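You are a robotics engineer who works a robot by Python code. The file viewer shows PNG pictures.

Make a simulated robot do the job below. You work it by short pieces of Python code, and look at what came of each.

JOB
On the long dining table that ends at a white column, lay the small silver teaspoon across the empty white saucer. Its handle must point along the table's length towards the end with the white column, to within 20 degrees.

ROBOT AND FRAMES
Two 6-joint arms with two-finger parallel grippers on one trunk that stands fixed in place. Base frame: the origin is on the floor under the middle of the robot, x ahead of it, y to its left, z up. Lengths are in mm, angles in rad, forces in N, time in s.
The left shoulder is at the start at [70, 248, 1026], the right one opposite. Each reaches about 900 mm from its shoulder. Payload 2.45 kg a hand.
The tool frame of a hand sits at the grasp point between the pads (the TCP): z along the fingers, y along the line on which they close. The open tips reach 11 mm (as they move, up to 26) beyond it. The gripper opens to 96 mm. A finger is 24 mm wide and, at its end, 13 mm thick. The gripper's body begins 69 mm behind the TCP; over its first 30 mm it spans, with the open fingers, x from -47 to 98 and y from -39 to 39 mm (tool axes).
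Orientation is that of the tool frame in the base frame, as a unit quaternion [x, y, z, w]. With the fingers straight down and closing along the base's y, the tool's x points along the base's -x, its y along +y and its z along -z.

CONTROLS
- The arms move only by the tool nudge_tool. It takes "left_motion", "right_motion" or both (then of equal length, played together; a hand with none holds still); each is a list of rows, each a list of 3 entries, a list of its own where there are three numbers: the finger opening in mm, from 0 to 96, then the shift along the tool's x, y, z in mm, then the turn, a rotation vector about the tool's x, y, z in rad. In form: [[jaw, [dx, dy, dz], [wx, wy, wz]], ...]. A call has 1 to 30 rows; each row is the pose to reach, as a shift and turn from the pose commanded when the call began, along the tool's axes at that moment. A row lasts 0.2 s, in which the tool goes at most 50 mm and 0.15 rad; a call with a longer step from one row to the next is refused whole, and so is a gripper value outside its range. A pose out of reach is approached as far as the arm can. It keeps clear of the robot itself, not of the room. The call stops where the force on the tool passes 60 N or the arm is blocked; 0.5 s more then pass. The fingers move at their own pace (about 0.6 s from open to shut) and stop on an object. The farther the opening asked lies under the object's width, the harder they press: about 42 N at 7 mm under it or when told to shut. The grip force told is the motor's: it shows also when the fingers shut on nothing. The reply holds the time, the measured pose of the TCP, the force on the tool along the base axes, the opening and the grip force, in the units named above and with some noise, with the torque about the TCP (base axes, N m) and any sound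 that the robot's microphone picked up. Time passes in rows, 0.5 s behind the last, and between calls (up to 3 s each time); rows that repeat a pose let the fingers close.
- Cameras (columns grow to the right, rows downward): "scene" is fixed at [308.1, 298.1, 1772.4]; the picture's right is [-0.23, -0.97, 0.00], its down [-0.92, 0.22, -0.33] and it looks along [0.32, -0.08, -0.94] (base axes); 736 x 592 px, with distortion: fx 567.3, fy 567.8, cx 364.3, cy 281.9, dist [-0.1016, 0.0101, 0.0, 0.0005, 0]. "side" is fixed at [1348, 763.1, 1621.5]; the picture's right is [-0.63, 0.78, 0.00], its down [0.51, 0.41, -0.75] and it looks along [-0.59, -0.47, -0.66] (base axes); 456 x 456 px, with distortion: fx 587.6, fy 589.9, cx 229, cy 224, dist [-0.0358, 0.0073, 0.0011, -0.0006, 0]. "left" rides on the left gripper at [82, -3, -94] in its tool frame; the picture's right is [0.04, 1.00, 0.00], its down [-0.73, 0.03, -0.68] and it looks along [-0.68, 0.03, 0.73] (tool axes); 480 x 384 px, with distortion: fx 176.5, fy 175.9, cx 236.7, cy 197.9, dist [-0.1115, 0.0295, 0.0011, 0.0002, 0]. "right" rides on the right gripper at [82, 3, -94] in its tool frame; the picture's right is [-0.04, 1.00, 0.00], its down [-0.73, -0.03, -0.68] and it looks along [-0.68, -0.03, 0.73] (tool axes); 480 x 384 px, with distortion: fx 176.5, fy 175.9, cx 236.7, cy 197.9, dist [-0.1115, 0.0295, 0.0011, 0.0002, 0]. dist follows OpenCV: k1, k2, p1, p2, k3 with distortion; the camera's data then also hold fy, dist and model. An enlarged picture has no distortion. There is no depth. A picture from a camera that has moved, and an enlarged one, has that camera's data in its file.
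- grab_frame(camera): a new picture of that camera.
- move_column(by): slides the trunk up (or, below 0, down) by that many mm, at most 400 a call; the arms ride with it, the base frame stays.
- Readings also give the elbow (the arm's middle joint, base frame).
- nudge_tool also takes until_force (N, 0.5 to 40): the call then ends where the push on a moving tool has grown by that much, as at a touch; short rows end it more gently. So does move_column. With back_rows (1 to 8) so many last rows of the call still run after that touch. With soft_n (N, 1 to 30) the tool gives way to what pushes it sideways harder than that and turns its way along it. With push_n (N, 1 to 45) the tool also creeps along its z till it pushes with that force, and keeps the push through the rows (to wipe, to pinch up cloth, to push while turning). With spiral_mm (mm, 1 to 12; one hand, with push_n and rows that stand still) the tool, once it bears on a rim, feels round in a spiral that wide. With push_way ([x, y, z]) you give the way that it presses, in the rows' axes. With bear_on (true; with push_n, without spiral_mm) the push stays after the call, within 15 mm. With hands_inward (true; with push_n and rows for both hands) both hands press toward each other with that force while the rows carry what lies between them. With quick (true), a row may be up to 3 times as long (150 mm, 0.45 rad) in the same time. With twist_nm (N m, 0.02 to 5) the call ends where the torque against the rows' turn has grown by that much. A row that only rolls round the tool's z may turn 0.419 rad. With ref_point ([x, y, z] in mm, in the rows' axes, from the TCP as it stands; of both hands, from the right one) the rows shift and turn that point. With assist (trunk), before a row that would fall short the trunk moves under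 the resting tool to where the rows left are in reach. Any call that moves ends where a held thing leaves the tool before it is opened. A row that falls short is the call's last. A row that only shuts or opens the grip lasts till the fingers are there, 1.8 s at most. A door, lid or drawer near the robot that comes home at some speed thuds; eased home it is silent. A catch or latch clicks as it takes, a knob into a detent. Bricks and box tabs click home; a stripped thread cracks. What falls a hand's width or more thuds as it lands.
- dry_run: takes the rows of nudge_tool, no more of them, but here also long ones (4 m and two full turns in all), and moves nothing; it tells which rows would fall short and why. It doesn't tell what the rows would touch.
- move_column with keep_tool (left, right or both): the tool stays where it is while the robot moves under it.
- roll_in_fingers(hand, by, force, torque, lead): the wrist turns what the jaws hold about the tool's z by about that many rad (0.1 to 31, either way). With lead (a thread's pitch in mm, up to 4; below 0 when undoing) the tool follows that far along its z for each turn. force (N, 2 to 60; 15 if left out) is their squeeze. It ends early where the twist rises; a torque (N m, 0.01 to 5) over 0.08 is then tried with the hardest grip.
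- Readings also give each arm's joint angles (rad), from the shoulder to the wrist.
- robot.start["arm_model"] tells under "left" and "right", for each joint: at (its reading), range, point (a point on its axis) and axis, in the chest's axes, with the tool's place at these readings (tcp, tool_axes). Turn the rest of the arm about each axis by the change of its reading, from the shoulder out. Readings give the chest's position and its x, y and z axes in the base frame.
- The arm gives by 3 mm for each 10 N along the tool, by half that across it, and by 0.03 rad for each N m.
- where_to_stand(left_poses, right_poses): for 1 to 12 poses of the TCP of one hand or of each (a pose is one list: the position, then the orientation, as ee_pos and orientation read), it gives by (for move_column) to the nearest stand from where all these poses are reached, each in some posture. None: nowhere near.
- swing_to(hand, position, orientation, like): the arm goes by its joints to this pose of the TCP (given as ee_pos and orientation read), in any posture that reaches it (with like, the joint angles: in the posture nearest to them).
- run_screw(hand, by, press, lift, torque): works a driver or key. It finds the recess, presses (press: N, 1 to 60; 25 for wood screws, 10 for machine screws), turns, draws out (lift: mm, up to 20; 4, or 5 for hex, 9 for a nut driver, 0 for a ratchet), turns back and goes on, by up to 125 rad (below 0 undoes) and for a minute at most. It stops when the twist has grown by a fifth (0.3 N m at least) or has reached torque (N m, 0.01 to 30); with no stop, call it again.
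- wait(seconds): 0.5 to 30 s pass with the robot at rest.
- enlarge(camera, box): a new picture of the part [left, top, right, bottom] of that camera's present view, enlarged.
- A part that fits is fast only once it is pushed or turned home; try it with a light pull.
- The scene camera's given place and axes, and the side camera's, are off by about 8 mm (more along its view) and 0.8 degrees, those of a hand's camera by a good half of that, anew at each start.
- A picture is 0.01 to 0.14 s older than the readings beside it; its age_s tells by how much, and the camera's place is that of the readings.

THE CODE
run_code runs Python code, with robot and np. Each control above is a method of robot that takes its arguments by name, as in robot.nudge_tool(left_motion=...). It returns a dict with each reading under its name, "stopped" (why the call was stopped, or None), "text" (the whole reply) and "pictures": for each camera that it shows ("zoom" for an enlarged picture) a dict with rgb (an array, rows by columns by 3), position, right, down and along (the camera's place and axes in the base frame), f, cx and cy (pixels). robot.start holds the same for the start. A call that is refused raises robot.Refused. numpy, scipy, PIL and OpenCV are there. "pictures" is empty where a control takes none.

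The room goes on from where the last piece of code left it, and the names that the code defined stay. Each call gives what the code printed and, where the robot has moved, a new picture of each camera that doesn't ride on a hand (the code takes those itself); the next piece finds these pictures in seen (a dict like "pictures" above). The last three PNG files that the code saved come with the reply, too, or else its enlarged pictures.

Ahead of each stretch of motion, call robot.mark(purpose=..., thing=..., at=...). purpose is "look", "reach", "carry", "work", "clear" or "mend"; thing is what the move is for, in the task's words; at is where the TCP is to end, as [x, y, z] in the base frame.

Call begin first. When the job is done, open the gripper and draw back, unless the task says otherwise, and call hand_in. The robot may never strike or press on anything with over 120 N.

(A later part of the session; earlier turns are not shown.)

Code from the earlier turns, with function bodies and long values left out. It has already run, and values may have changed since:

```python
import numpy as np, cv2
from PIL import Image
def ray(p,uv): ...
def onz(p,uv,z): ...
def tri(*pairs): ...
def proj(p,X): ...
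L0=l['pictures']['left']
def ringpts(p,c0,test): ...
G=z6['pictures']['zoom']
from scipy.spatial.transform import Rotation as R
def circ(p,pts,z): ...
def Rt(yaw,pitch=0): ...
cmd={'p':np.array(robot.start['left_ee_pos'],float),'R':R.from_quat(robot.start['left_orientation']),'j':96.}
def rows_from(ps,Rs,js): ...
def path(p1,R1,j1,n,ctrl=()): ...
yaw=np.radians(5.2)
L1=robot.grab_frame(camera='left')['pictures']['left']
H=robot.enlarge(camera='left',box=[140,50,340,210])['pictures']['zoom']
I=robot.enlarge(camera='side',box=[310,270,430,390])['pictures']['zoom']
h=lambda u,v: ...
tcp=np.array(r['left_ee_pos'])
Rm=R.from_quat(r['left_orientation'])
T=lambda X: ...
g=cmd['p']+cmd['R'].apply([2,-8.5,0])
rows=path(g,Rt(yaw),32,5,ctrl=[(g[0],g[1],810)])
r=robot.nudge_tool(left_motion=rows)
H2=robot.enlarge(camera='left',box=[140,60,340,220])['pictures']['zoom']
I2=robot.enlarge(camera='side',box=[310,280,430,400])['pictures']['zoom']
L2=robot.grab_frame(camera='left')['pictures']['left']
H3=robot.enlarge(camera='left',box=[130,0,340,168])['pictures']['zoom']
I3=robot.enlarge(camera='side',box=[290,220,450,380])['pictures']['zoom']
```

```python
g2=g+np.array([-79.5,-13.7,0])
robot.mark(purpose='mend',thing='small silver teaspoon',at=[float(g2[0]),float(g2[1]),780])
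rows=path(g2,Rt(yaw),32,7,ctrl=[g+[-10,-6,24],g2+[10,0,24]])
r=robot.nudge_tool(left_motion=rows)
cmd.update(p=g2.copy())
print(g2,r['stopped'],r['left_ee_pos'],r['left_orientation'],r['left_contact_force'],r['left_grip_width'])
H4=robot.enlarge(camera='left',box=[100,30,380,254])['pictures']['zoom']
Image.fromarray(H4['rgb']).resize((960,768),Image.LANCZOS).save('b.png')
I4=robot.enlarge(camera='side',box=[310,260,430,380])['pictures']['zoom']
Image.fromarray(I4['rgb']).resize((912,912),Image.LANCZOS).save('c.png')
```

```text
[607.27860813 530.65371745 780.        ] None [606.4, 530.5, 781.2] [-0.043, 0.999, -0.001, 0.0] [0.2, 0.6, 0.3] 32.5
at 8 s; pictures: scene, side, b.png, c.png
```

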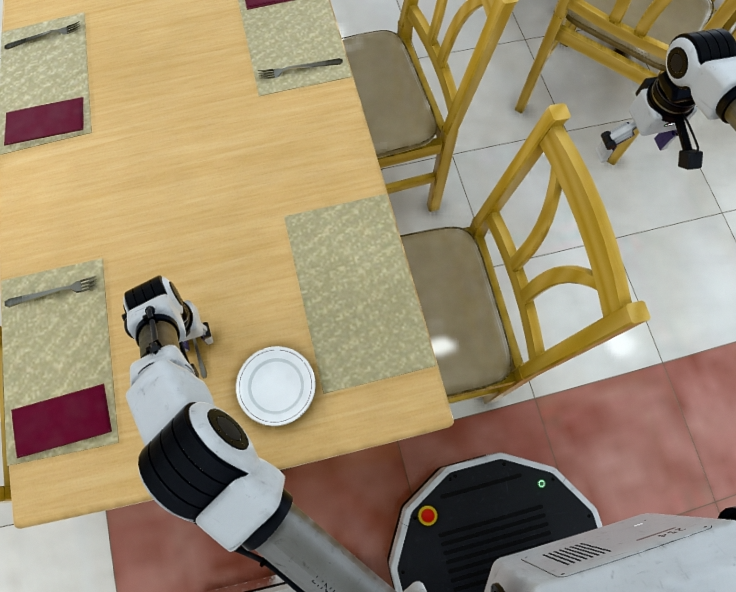

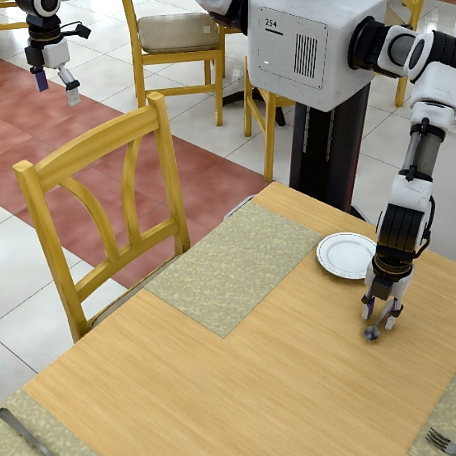

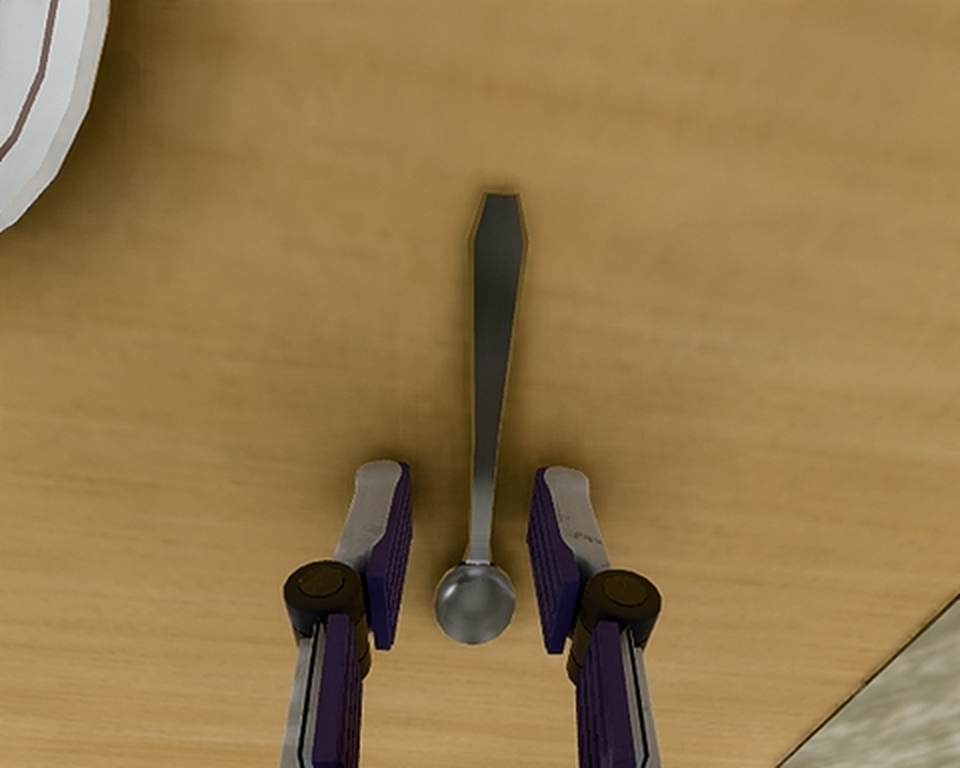

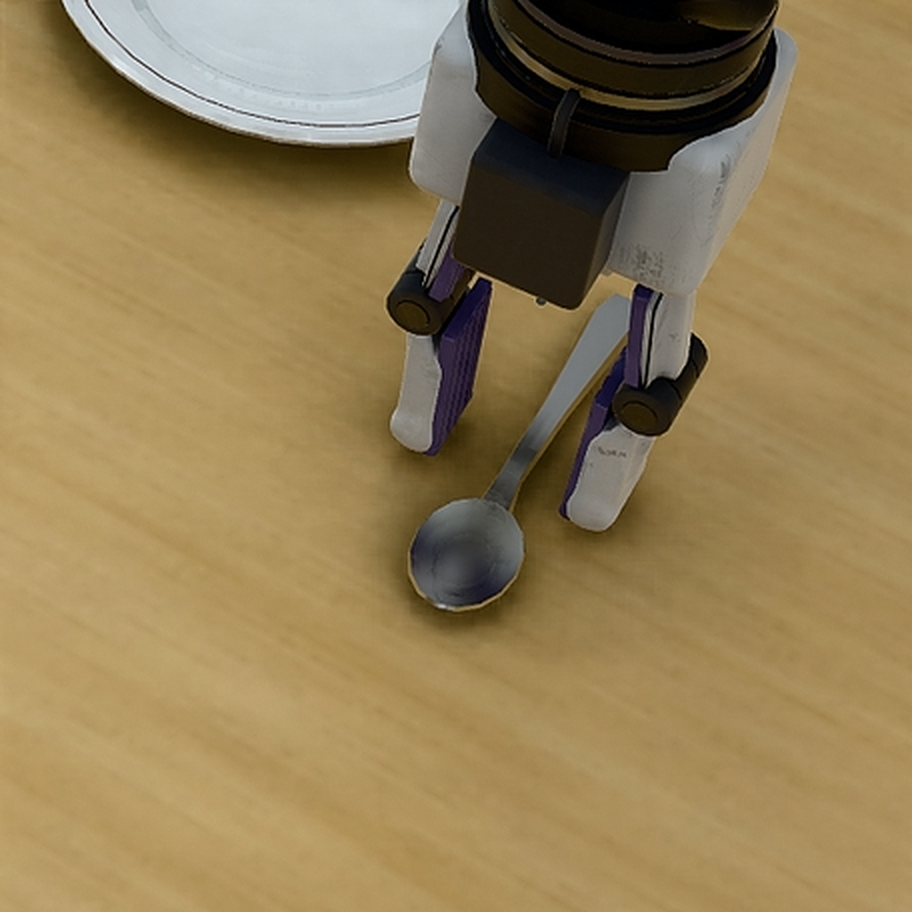

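```python
tcp=np.array(r['left_ee_pos']);Rm=R.from_quat(r['left_orientation'])
for n,a,b in (('tip',(448,432),(474,643)),('neck',(455,171),(479,563))):
    x=tri((H2,h(*a)),(H4,h(*b)));print(n,x,T(x[0]))
print(T(onz(H4,h(502,193),745.3)))
o,d=ray(H4,h(409,464));o2,d2=ray(H4,h(536,469))
for o,d in ((o,d),(o2,d2)):
    o=Rm.inv().apply(o-tcp);d=Rm.inv().apply(d);print((o+d*(11-o[0])/d[0]).round(1))
# handle profile from the first hand picture (spoon's old vertical plane)
p0=np.array([619.5,540.9,745.3]);u=np.array([745.9-619.5,551.5-540.9,0]);u/=np.linalg.norm(u);n=np.array([-u[1],u[0],0])
for uv in [(311,53),(297,77),(278,118),(258,163),(240,202),(228,232),(219,250),(206,262),(166,327)]:
    o,d=ray(G,uv);X=o+d*((p0-o)@n)/(d@n);print(round((X-p0)@u,1),X[2].round(1))
```

```text
tip (array([665.4, 538.3, 752.2]), [0.4, 0.4]) [-59.5   2.8  29. ]
neck (array([627.9, 534.9, 753.4]), [0.3, 0.3]) [-21.8   2.6  27.8]
[67.   2.9 35.9]
[ 11.  -16.6  27.3]
[11.  15.8 27.1]
-0.0 745.3
8.7 744.9
24.2 746.8
42.3 749.6
59.2 751.7
72.6 754.6
81.2 755.3
88.7 751.5
126.4 749.2
at 8 s; pictures: none, as the robot has not moved
```

```python
g3=cmd['p']+cmd['R'].apply([0,2.6,7])
robot.mark(purpose='reach',thing='small silver teaspoon',at=g3.tolist())
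r=robot.nudge_tool(left_motion=[[32,[0,1.8,4],[0,0,0]],[24,[0,2.6,7],[0,0,0]]],until_force=4)
print(r['stopped'],r['left_ee_pos'],r['left_contact_force'],r['left_grip_width'])
if r['stopped'] is None:
    cmd.update(p=g3.copy())
    r=robot.nudge_tool(left_motion=[[0,[0,0,0],[0,0,0]]])
    cmd['j']=0.
    print(r['text'])
H5=robot.enlarge(camera='left',box=[100,30,380,254])['pictures']['zoom']
Image.fromarray(H5['rgb']).resize((960,768),Image.LANCZOS).save('b.png')
I5=robot.enlarge(camera='side',box=[300,220,440,360])['pictures']['zoom']
Image.fromarray(I5['rgb']).resize((912,912),Image.LANCZOS).save('c.png')
```

```text
stopped in row 2 (left hand): the force on the tool changed by as much as was asked; the commanded pose now lies on the row's line, as far along as the tool got [605.1, 532.6, 775.8] [-0.1, -0.2, 0.5] 23.6
at 9 s; pictures: scene, side, b.png, c.png
```

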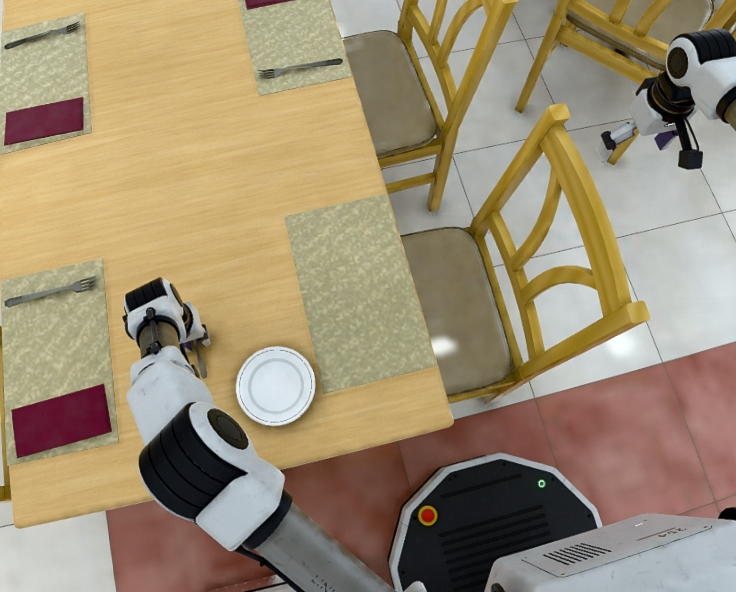

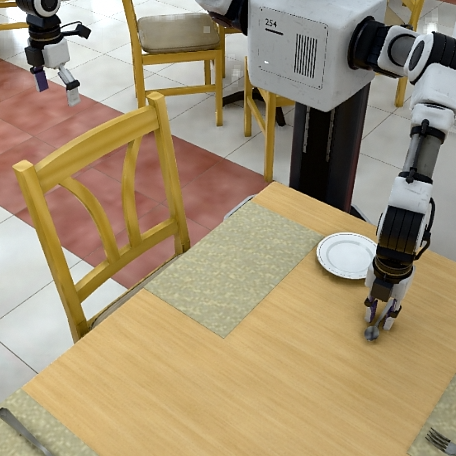

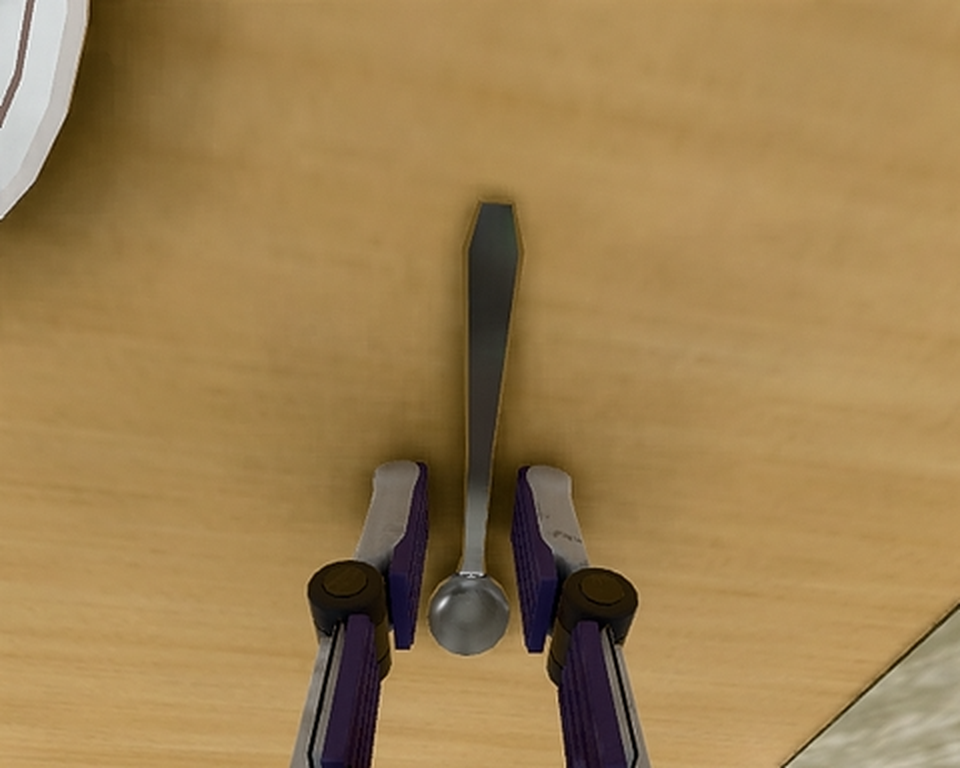

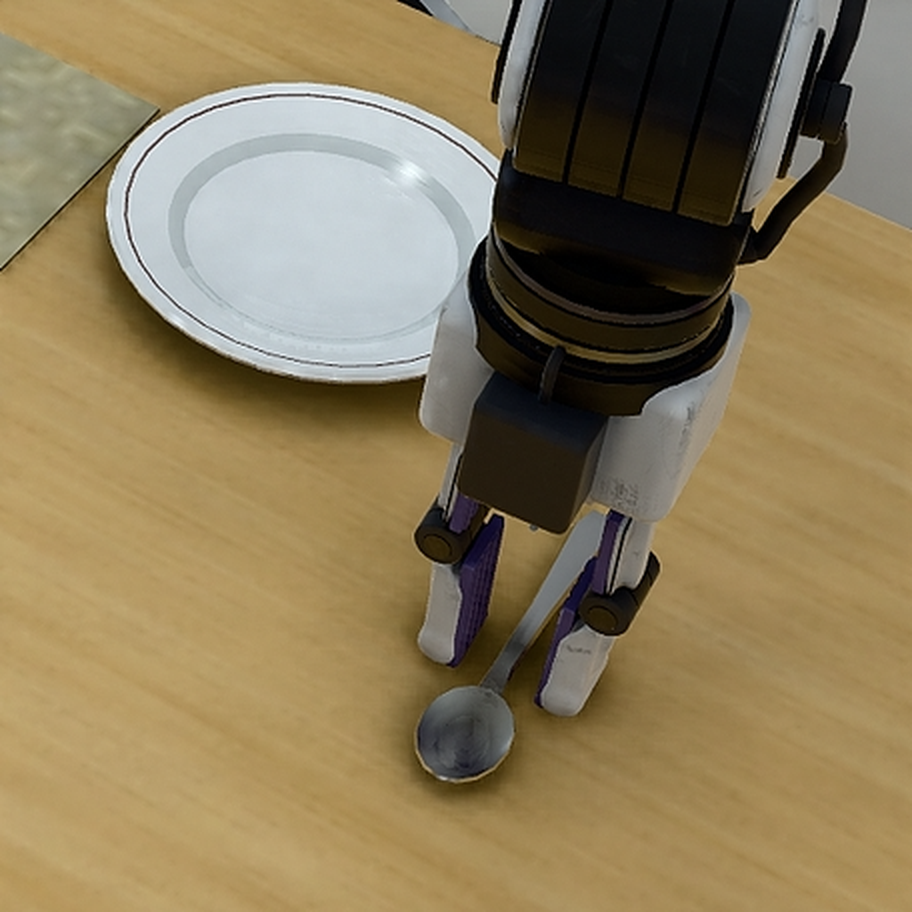

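```python
r=robot.nudge_tool(left_motion=[[0,[0,0,0],[0,0,0]]])
cmd['j']=0.
print(r['text'])
H6=robot.enlarge(camera='left',box=[100,30,380,254])['pictures']['zoom']
Image.fromarray(H6['rgb']).resize((960,768),Image.LANCZOS).save('b.png')
I6=robot.enlarge(camera='side',box=[340,275,420,355])['pictures']['zoom']
Image.fromarray(I6['rgb']).resize((912,912),Image.LANCZOS).save('c.png')
L6=robot.grab_frame(camera='left')['pictures']['left']
Image.fromarray(L6['rgb']).resize((960,768),Image.LANCZOS).save('a.png')
```

```text
time_s: 9.2
left_ee_pos: [605.1, 532.8, 776.2]
left_orientation: [-0.048, 0.999, 0.0, -0.001]
left_contact_force: [0.4, -0.9, 0.7]
left_mean force: [-0.28, -0.19, 0.6]
left_wrist_torque: [-0.04, 0.08, 0.02]
left_grip_width: 9.4
left_grip_force: 41.6
left_joint angles: [2.119, 0.579, 0.0, 1.199, -0.38, -0.876, -0.168]
left_elbow: [353.7, 454.9, 1161.4]
right_ee_pos: [681.2, -246.9, 1010.8]
right_orientation: [0.001, 1.0, -0.001, 0.0]
right_contact_force: [-1.0, 0.4, 0.1]
right_mean force: [-0.09, 0.11, -0.21]
right_wrist_torque: [0.01, -0.04, 0.0]
right_grip_width: 96.0
right_grip_force: 0.0
right_joint angles: [2.327, 0.0, 0.0, 0.986, -0.002, -1.339, 0.002]
right_elbow: [364.1, -247.0, 1258.8]
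left joints allow a turn about the tool's z of: [2.793, -3.142]
trunk travel left (down, up): [-510.0, 330.0]
chest position: [4.6, 1.4, 1025.4]
chest axes: [[1.0, 0.0, -0.0045], [0.0, 1.0, -0.0011], [0.0045, 0.0011, 1.0]]
at 9 s; pictures: scene, side, b.png, c.png, a.png
```

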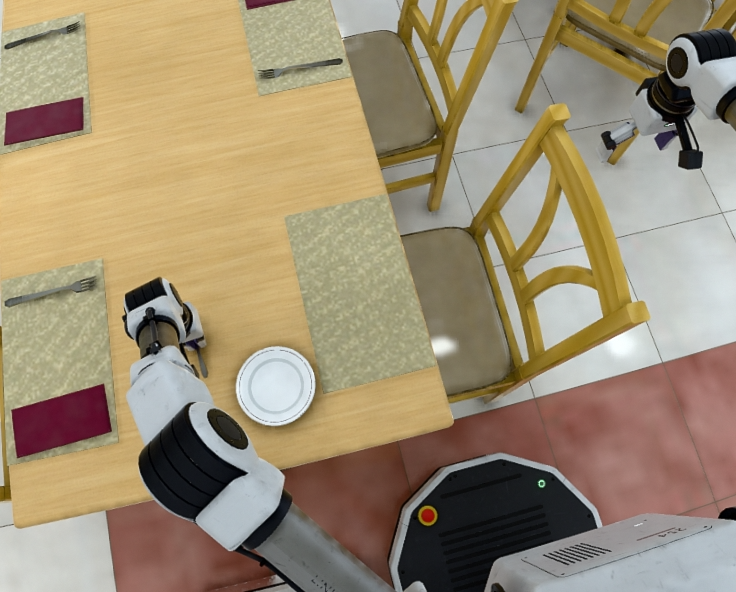

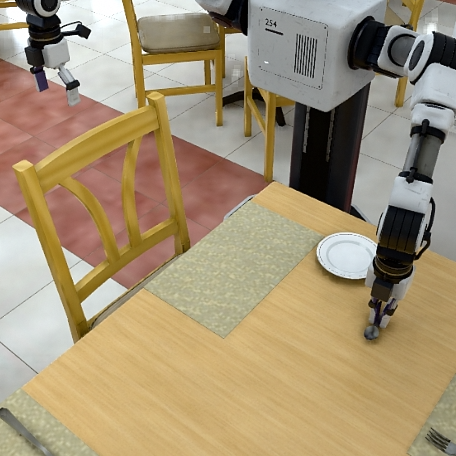

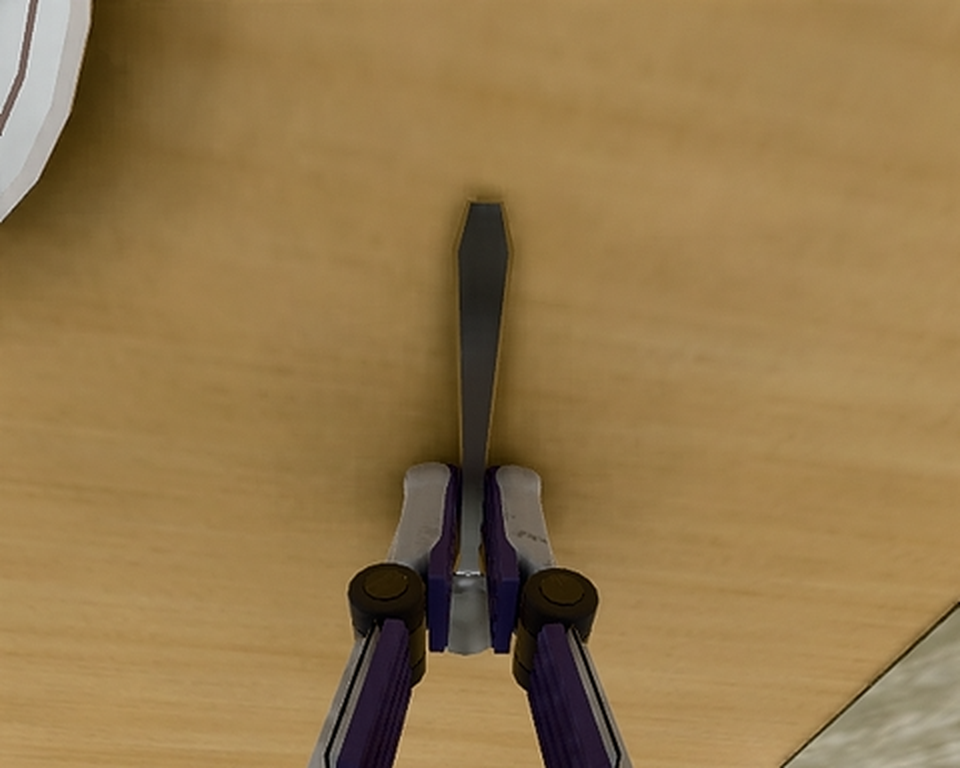

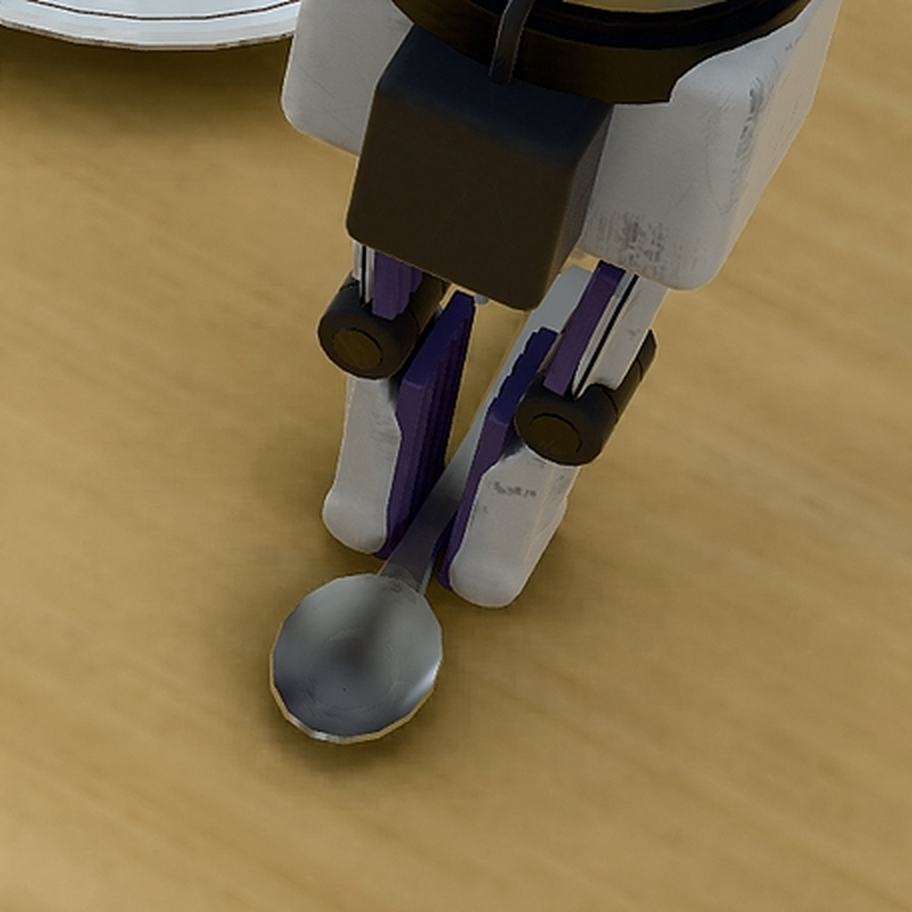

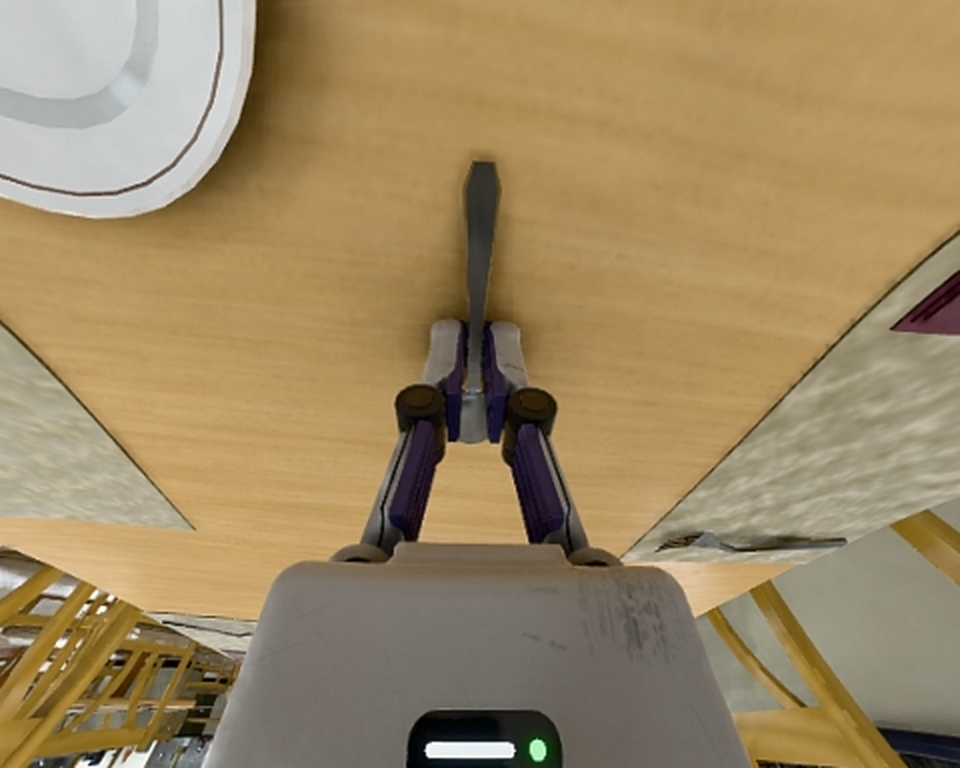

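```python
pts=[h(*q) for q in [(220,2),(221,50),(215,90),(199,130),(175,165),(145,183),(85,194),(40,187),(2,176)]]
for z in (760,764,768,772): print(z,circ(L6,pts,z))
c,_=circ(L6,pts,765)
assert np.linalg.norm(c[:2]-[495,407])<10
cmd.update(p=np.array(r['left_ee_pos'],float),R=Rt(yaw))
over=np.array([c[0]-3.5,c[1],806.])
robot.mark(purpose='carry',thing='small silver teaspoon',at=[float(over[0]),float(over[1]),787])
rows=path(over,Rt(0,0.065),0,12,ctrl=[cmd['p']+[0,0,75],over+[0,0,45]])
r=robot.nudge_tool(left_motion=rows)
cmd.update(p=over.copy(),R=Rt(0,0.065))
print(r['text'])
H7=robot.enlarge(camera='left',box=[100,30,380,254])['pictures']['zoom']
Image.fromarray(H7['rgb']).resize((960,768),Image.LANCZOS).save('b.png')
I7=robot.enlarge(camera='side',box=[305,200,395,290])['pictures']['zoom']
Image.fromarray(I7['rgb']).resize((912,912),Image.LANCZOS).save('c.png')
```

```text
760 (array([494.78526323, 404.57286729,  63.27327469]), np.float64(0.1183469931736574))
764 (array([495.84642562, 408.86654974,  60.95952711]), np.float64(0.11401973170564846))
768 (array([496.90755566, 413.16021183,  58.64581052]), np.float64(0.10969249351905026))
772 (array([497.96865445, 417.45385425,  56.33212387]), np.float64(0.10536527616068009))
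time_s: 11.9
left_ee_pos: [492.2, 410.4, 806.9]
left_orientation: [0.001, 0.999, 0.0, -0.032]
left_contact_force: [0.0, -0.4, -0.6]
left_wrist_torque: [0.01, -0.01, -0.01]
left_grip_width: 9.4
left_grip_force: 41.6
left_joint angles: [2.445, 0.538, 0.0, 1.873, -0.709, -0.688, 0.243]
left_elbow: [300.9, 441.4, 1252.9]
right_ee_pos: [681.2, -246.7, 1010.9]
right_orientation: [0.001, 1.0, -0.001, 0.0]
right_contact_force: [-0.1, 0.2, 0.3]
right_wrist_torque: [0.01, -0.02, -0.03]
right_grip_width: 96.0
right_grip_force: 0.1
right_joint angles: [2.327, 0.0, 0.0, 0.984, 0.0, -1.339, 0.002]
right_elbow: [364.1, -247.0, 1258.8]
left joints allow a turn about the tool's z of: [3.142, -2.793]
trunk travel left (down, up): [-510.0, 330.0]
chest position: [4.4, 0.8, 1025.4]
chest axes: [[1.0, 0.0, -0.0042], [0.0, 1.0, -0.0011], [0.0042, 0.0011, 1.0]]
at 12 s; pictures: scene, side, b.png, c.png
```

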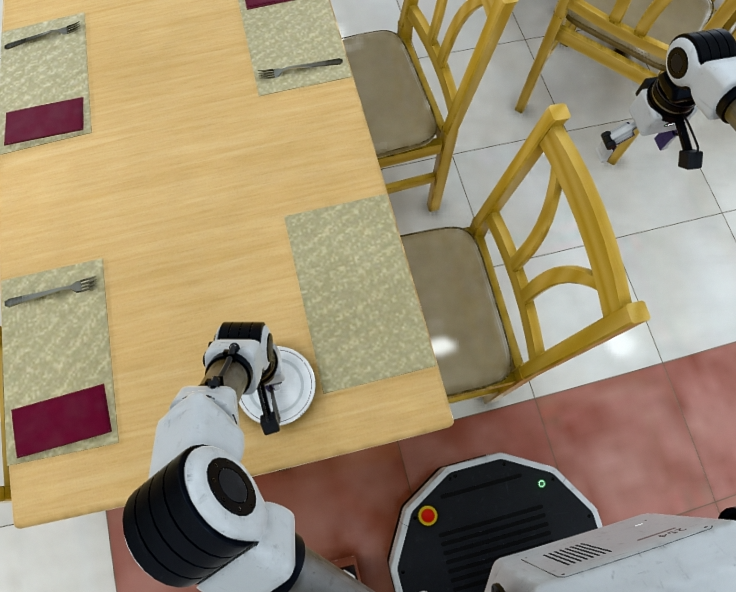

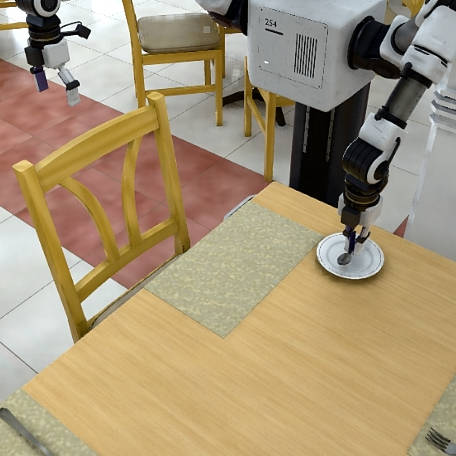

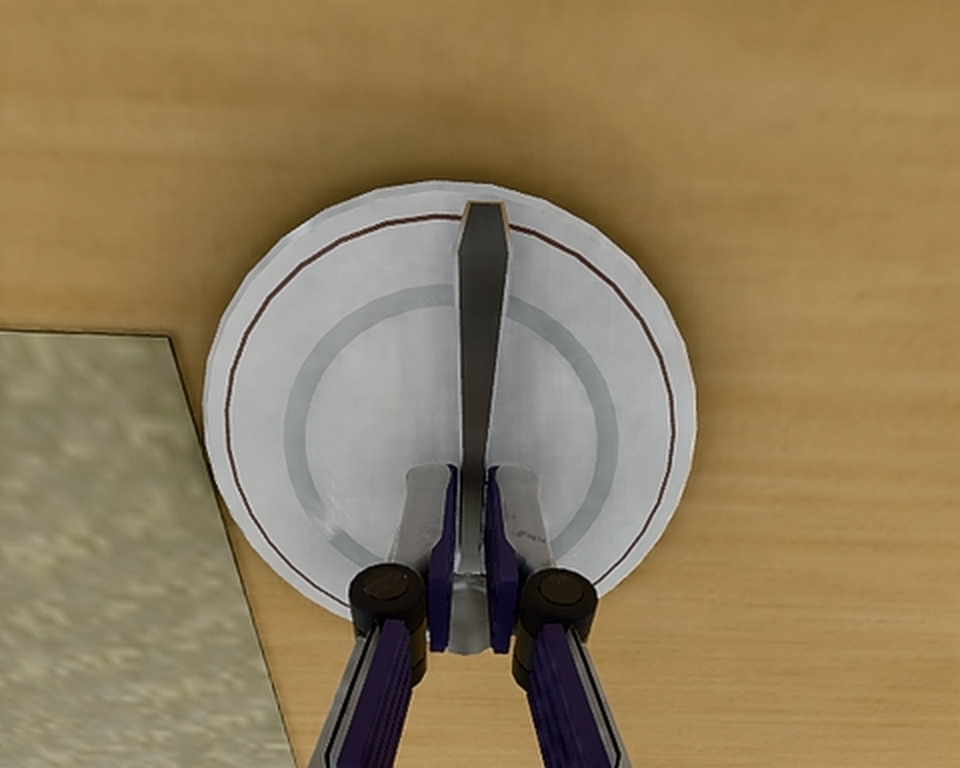

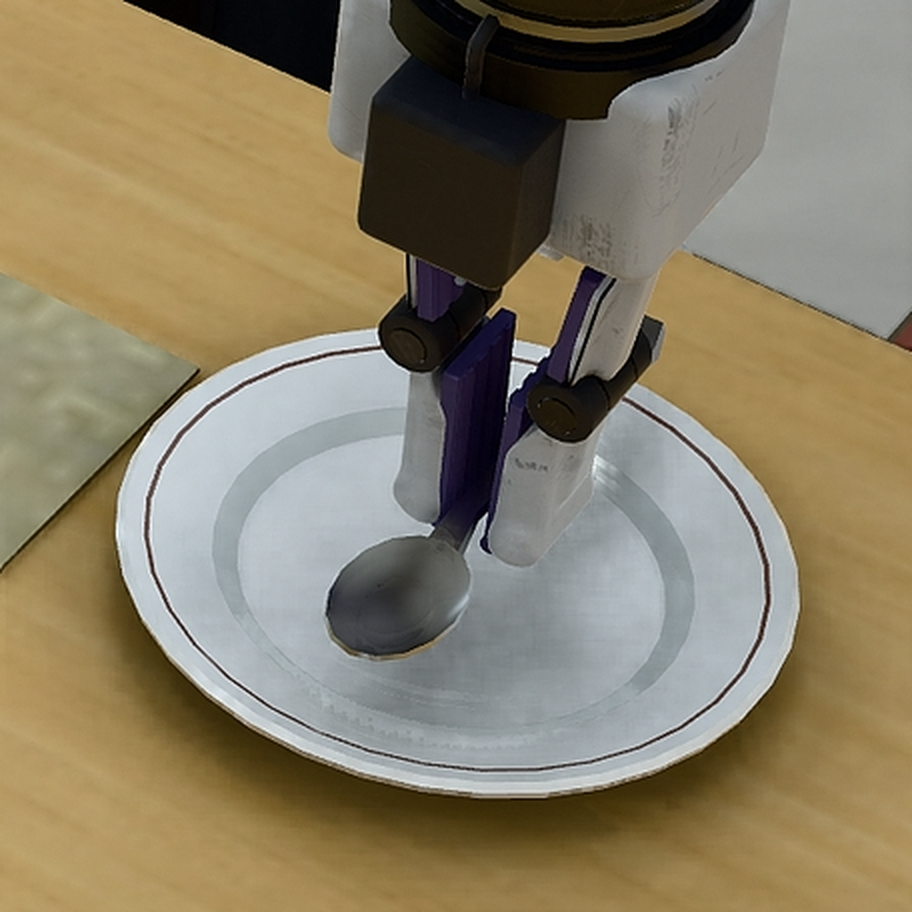

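```python
red=[h(*q) for q in [(227,415),(240,352),(292,275),(358,231),(436,216),(545,239),(610,282),(662,358),(674,432),(655,510),(615,570),(320,588),(250,511)]]
fl=[h(*q) for q in [(305,440),(330,360),(400,312),(520,322),(580,385),(596,445),(570,520),(330,510)]]
for z in (756,758,760,762,764):
    print(z,circ(H7,red,z)[0].round(1),circ(L6,pts,z)[0].round(1),z-8,circ(H7,fl,z-8)[0].round(1))
tcp=np.array(r['left_ee_pos']);Rm=R.from_quat(r['left_orientation'])
for q in ([66,0,28],[-41,0,28],[-60.5,0,23.5],[0,0,26]): print((tcp+Rm.apply(q)).round(1))
```

```text
756 [495.7 405.2  65.8] [493.7 400.3  65.6] 748 [495.  404.7  45.1]
758 [494.6 405.3  64.9] [494.3 402.4  64.4] 750 [494.  404.7  44.5]
760 [493.5 405.3  64. ] [494.8 404.6  63.3] 752 [493.  404.8  43.9]
762 [492.5 405.3  63.1] [495.3 406.7  62.1] 754 [492.  404.8  43.4]
764 [491.4 405.3  62.2] [495.8 408.9  61. ] 756 [491.  404.8  42.8]
[424.5 410.5 783.2]
[531.3 410.3 776.3]
[551.1 410.3 779.6]
[490.5 410.4 781. ]
at 12 s; pictures: none, as the robot has not moved
```

```python
robot.mark(purpose='carry',thing='small silver teaspoon',at=[490,405,784])
dz=[4,8.5,13,17,20,22,23.5,25,26.5,28]
fr=[.35,.7,.92,1,1,1,1,1,1,1]
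ps=[cmd['p']+np.array([-2*f,-5*f,-d]) for f,d in zip(fr,dz)]
r=robot.nudge_tool(left_motion=rows_from(ps,[cmd['R']]*len(ps),[0]*len(ps)),until_force=2.5)
print(r['text'])
H8=robot.enlarge(camera='left',box=[100,30,380,254])['pictures']['zoom']
Image.fromarray(H8['rgb']).resize((960,768),Image.LANCZOS).save('b.png')
I8=robot.enlarge(camera='side',box=[305,200,395,290])['pictures']['zoom']
Image.fromarray(I8['rgb']).resize((912,912),Image.LANCZOS).save('c.png')
```

```text
time_s: 13.3
left_ee_pos: [491.5, 405.4, 794.7]
left_orientation: [0.001, 0.999, 0.0, -0.032]
left_contact_force: [0.2, 0.4, -0.4]
left_wrist_torque: [0.0, 0.01, -0.01]
left_grip_width: 9.4
left_grip_force: 42.5
left_joint angles: [2.417, 0.527, 0.0, 1.881, -0.714, -0.649, 0.258]
left_elbow: [307.2, 437.7, 1246.6]
right_ee_pos: [681.3, -247.0, 1010.6]
right_orientation: [0.001, 1.0, -0.001, 0.0]
right_contact_force: [-0.4, -0.3, 0.5]
right_wrist_torque: [0.03, 0.0, 0.01]
right_grip_width: 96.0
right_grip_force: 0.2
right_joint angles: [2.327, 0.0, 0.0, 0.984, 0.0, -1.339, 0.002]
right_elbow: [365.8, -249.0, 1259.6]
left joints allow a turn about the tool's z of: [3.142, -2.618]
trunk travel left (down, up): [-510.0, 330.0]
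chest position: [4.6, 0.6, 1025.4]
chest axes: [[1.0, 0.0, -0.0043], [0.0, 1.0, -0.0009], [0.0043, 0.0009, 1.0]]
stopped in row 5 (left hand): the force on the tool changed by as much as was asked; the commanded pose now lies on the row's line, as far along as the tool got
at 13 s; pictures: scene, side, b.png, c.png
```

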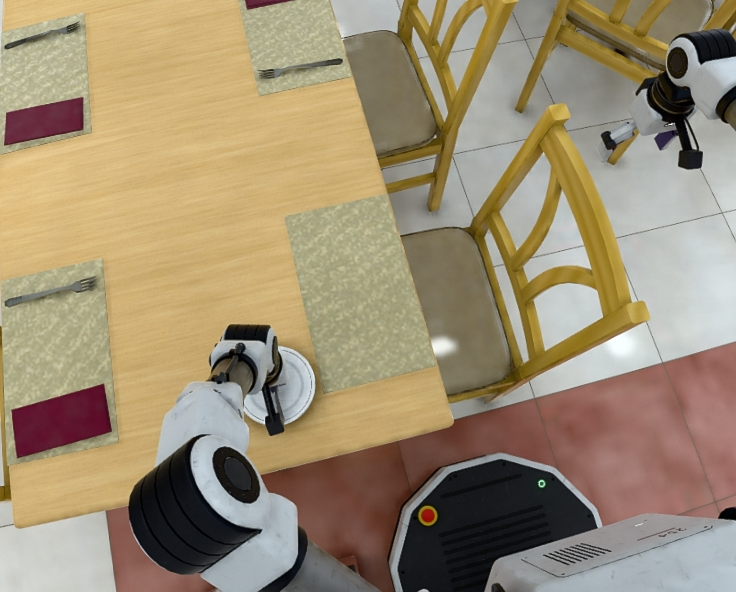

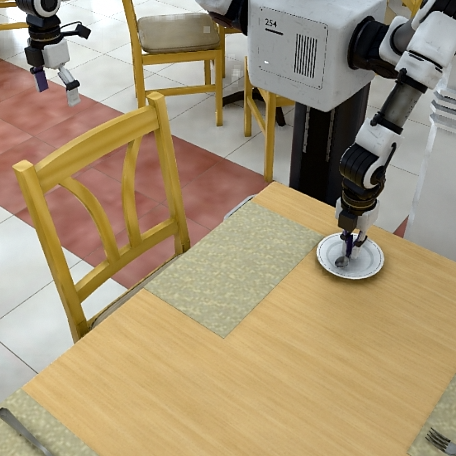

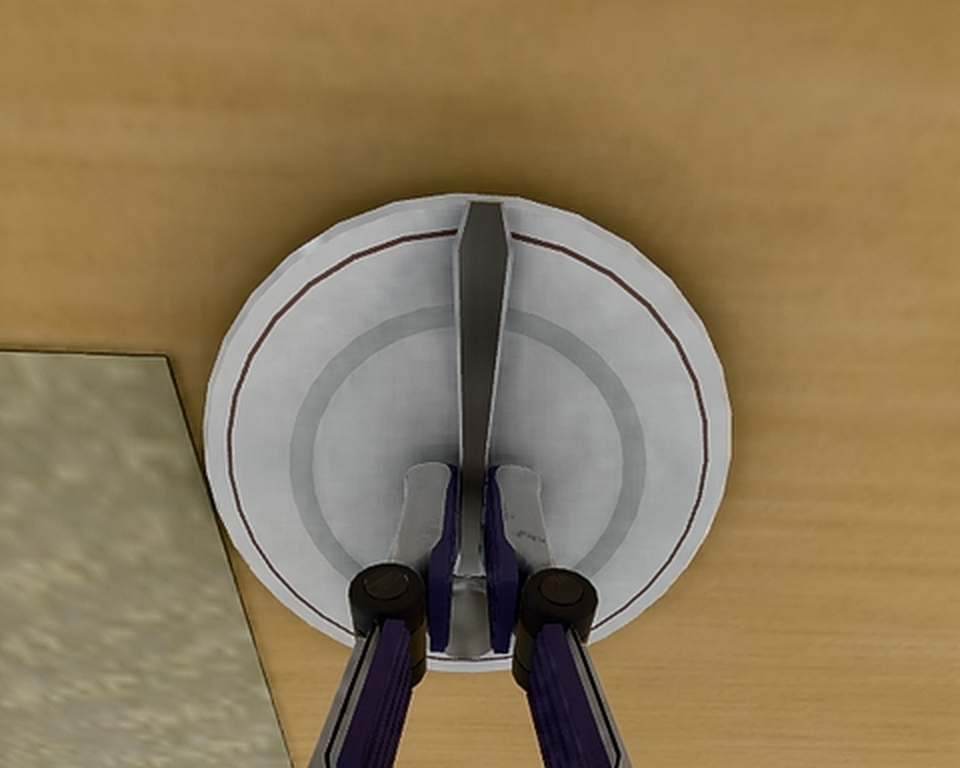

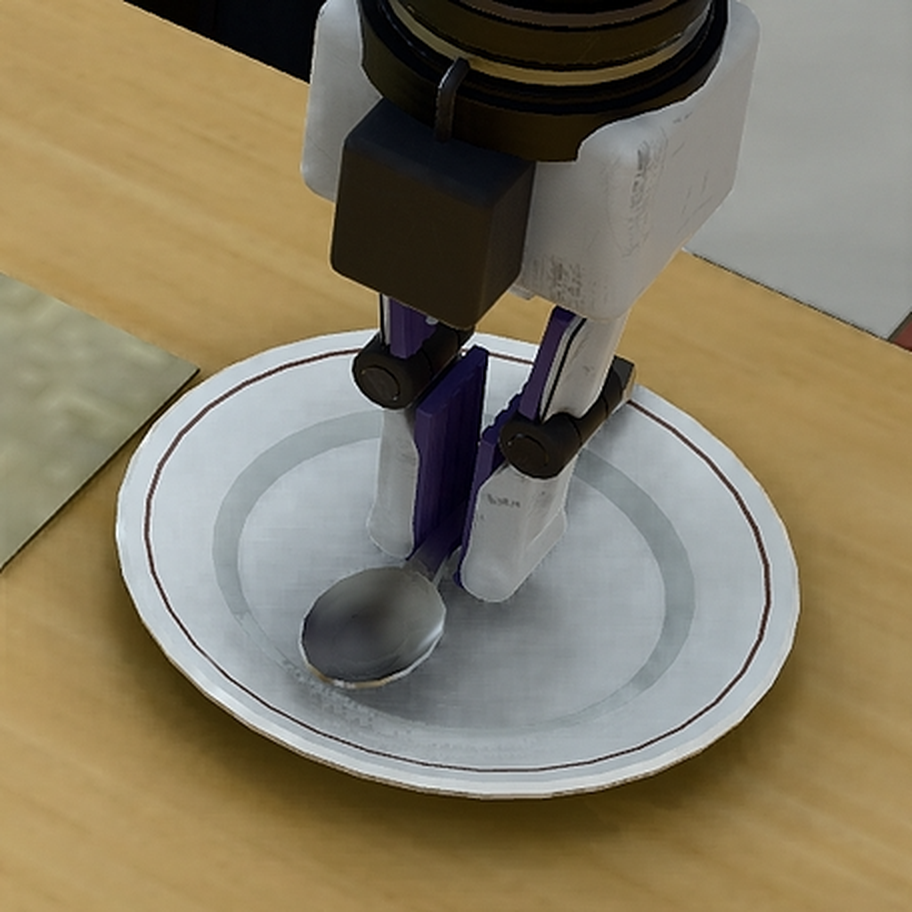

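```python
k=912/456
s=lambda u,v:((u+.5)/k-.5,(v+.5)/k-.5)
print('tip now',tri((H8,h(468,657)),(I8,s(327,681))),'neck',tri((H8,h(469,577)),(I8,s(420,572))))
print('tip before',tri((H7,h(468,654)),(I7,s(352,654))),'neck',tri((H7,h(469,574)),(I7,s(445,542))))
print('tip on table',tri((H6,h(468,654)),(I6,s(320,739))),'neck',tri((H6,h(469,574)),(I6,s(403,580))))
red8=[h(*q) for q in [(229,445),(243,368),(320,277),(385,244),(450,232),(550,245),(612,275),(678,352),(707,445),(692,525),(640,600),(320,605),(255,530)]]
reds=[s(*q) for q in [(147,530),(180,435),(260,376),(370,347),(690,440),(768,590),(735,680),(640,745),(480,770),(300,725),(195,650)]]
for z in (758,760,762,764,766): print(z,circ(H8,red8,z)[0].round(1),circ(I8,reds,z)[0].round(1))
a=np.hstack([H7['rgb'][220:345,195:275],H8['rgb'][220:345,195:275]]);b=np.hstack([H7['rgb'][85:145,200:280],H8['rgb'][85:145,200:280]])
Image.fromarray(np.vstack([b,a])).resize((800,925),Image.LANCZOS).save('a.png')
I9=robot.enlarge(camera='side',box=[320,235,370,285])['pictures']['zoom']
Image.fromarray(I9['rgb']).resize((912,912),Image.LANCZOS).save('b.png')
J9=robot.enlarge(camera='scene',box=[220,335,335,440])['pictures']['zoom']
Image.fromarray(J9['rgb']).save('c.png')
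```

```text
tip now (array([549.3, 406.5, 765.9]), [0.5, 0.5]) neck (array([512.5, 405.8, 768.6]), [0.9, 0.9])
tip before (array([550.6, 412. , 777.8]), [0.0, 0.0]) neck (array([513.7, 411.2, 781. ]), [0.3, 0.3])
tip on table (array([663.4, 541.4, 752.2]), [1.2, 1.2]) neck (array([626.5, 536.6, 753.5]), [1.0, 1.0])
758 [494.1 404.6  64.9] [491.7 404.7  64.2]
760 [492.9 404.5  63.9] [493.7 405.6  64. ]
762 [491.7 404.5  62.9] [495.6 406.4  63.9]
764 [490.5 404.4  61.9] [497.6 407.2  63.7]
766 [489.3 404.4  61. ] [499.6 408.   63.6]
at 13 s; pictures: a.png, b.png, c.png
```

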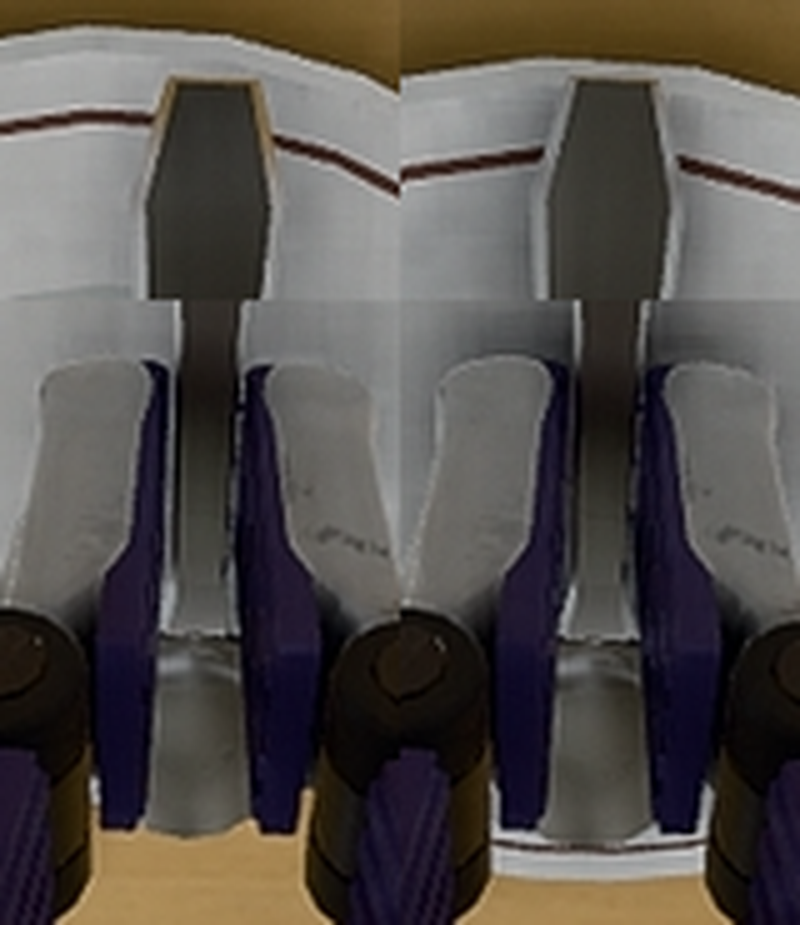

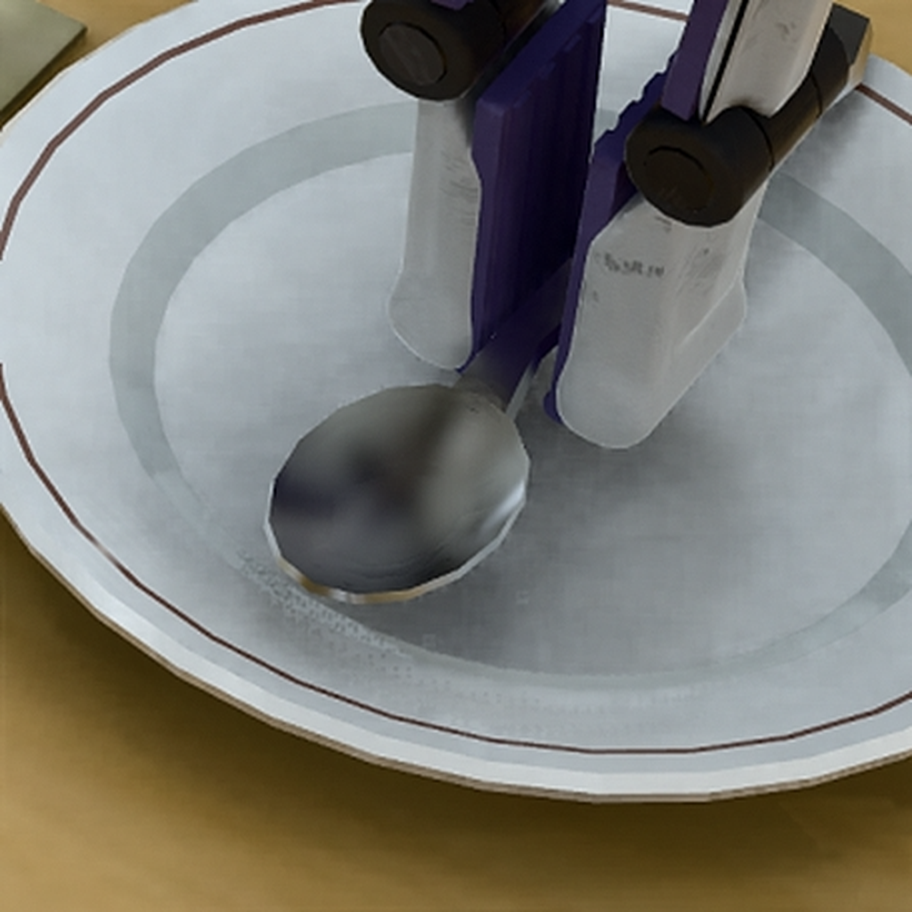

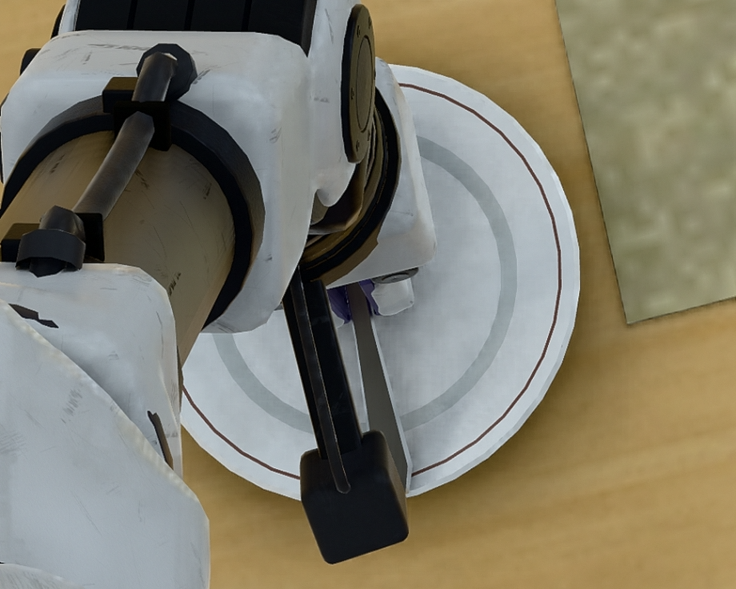

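```python
cmd.update(p=np.array(r['left_ee_pos'],float))
dz=[1.5,3,4.5,6,7.5,9,10,11,12]
ps=[cmd['p']+np.array([-min(d/4,1.5),0,-d]) for d in dz]
r=robot.nudge_tool(left_motion=rows_from(ps,[cmd['R']]*len(ps),[0]*len(ps)),until_force=4.5)
print(r['text'])
H9=robot.enlarge(camera='left',box=[100,30,380,254])['pictures']['zoom']
Image.fromarray(H9['rgb']).resize((960,768),Image.LANCZOS).save('b.png')
I10=robot.enlarge(camera='side',box=[305,200,395,290])['pictures']['zoom']
Image.fromarray(I10['rgb']).resize((912,912),Image.LANCZOS).save('c.png')
```

```text
time_s: 14.5
left_ee_pos: [489.3, 405.0, 791.4]
left_orientation: [0.001, 0.999, 0.0, -0.032]
left_contact_force: [0.2, -0.2, 0.5]
left_wrist_torque: [0.02, 0.01, 0.0]
left_grip_width: 9.4
left_grip_force: 41.8
left_joint angles: [2.414, 0.529, 0.0, 1.887, -0.723, -0.644, 0.265]
left_elbow: [308.6, 438.6, 1244.5]
right_ee_pos: [681.3, -247.0, 1010.6]
right_orientation: [0.001, 1.0, -0.001, 0.0]
right_contact_force: [-0.5, -0.2, 0.3]
right_wrist_torque: [0.02, -0.04, -0.01]
right_grip_width: 96.0
right_grip_force: 0.0
right_joint angles: [2.325, 0.0, 0.0, 0.984, 0.0, -1.339, 0.002]
right_elbow: [365.8, -249.0, 1259.6]
left joints allow a turn about the tool's z of: [3.142, -2.618]
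trunk travel left (down, up): [-510.0, 330.0]
chest position: [4.5, 0.6, 1025.4]
chest axes: [[1.0, 0.0, -0.0043], [0.0, 1.0, -0.0009], [0.0043, 0.0009, 1.0]]
stopped in row 3 (left hand): the force on the tool changed by as much as was asked; the commanded pose now lies on the row's line, as far along as the tool got
at 15 s; pictures: scene, side, b.png, c.png
```

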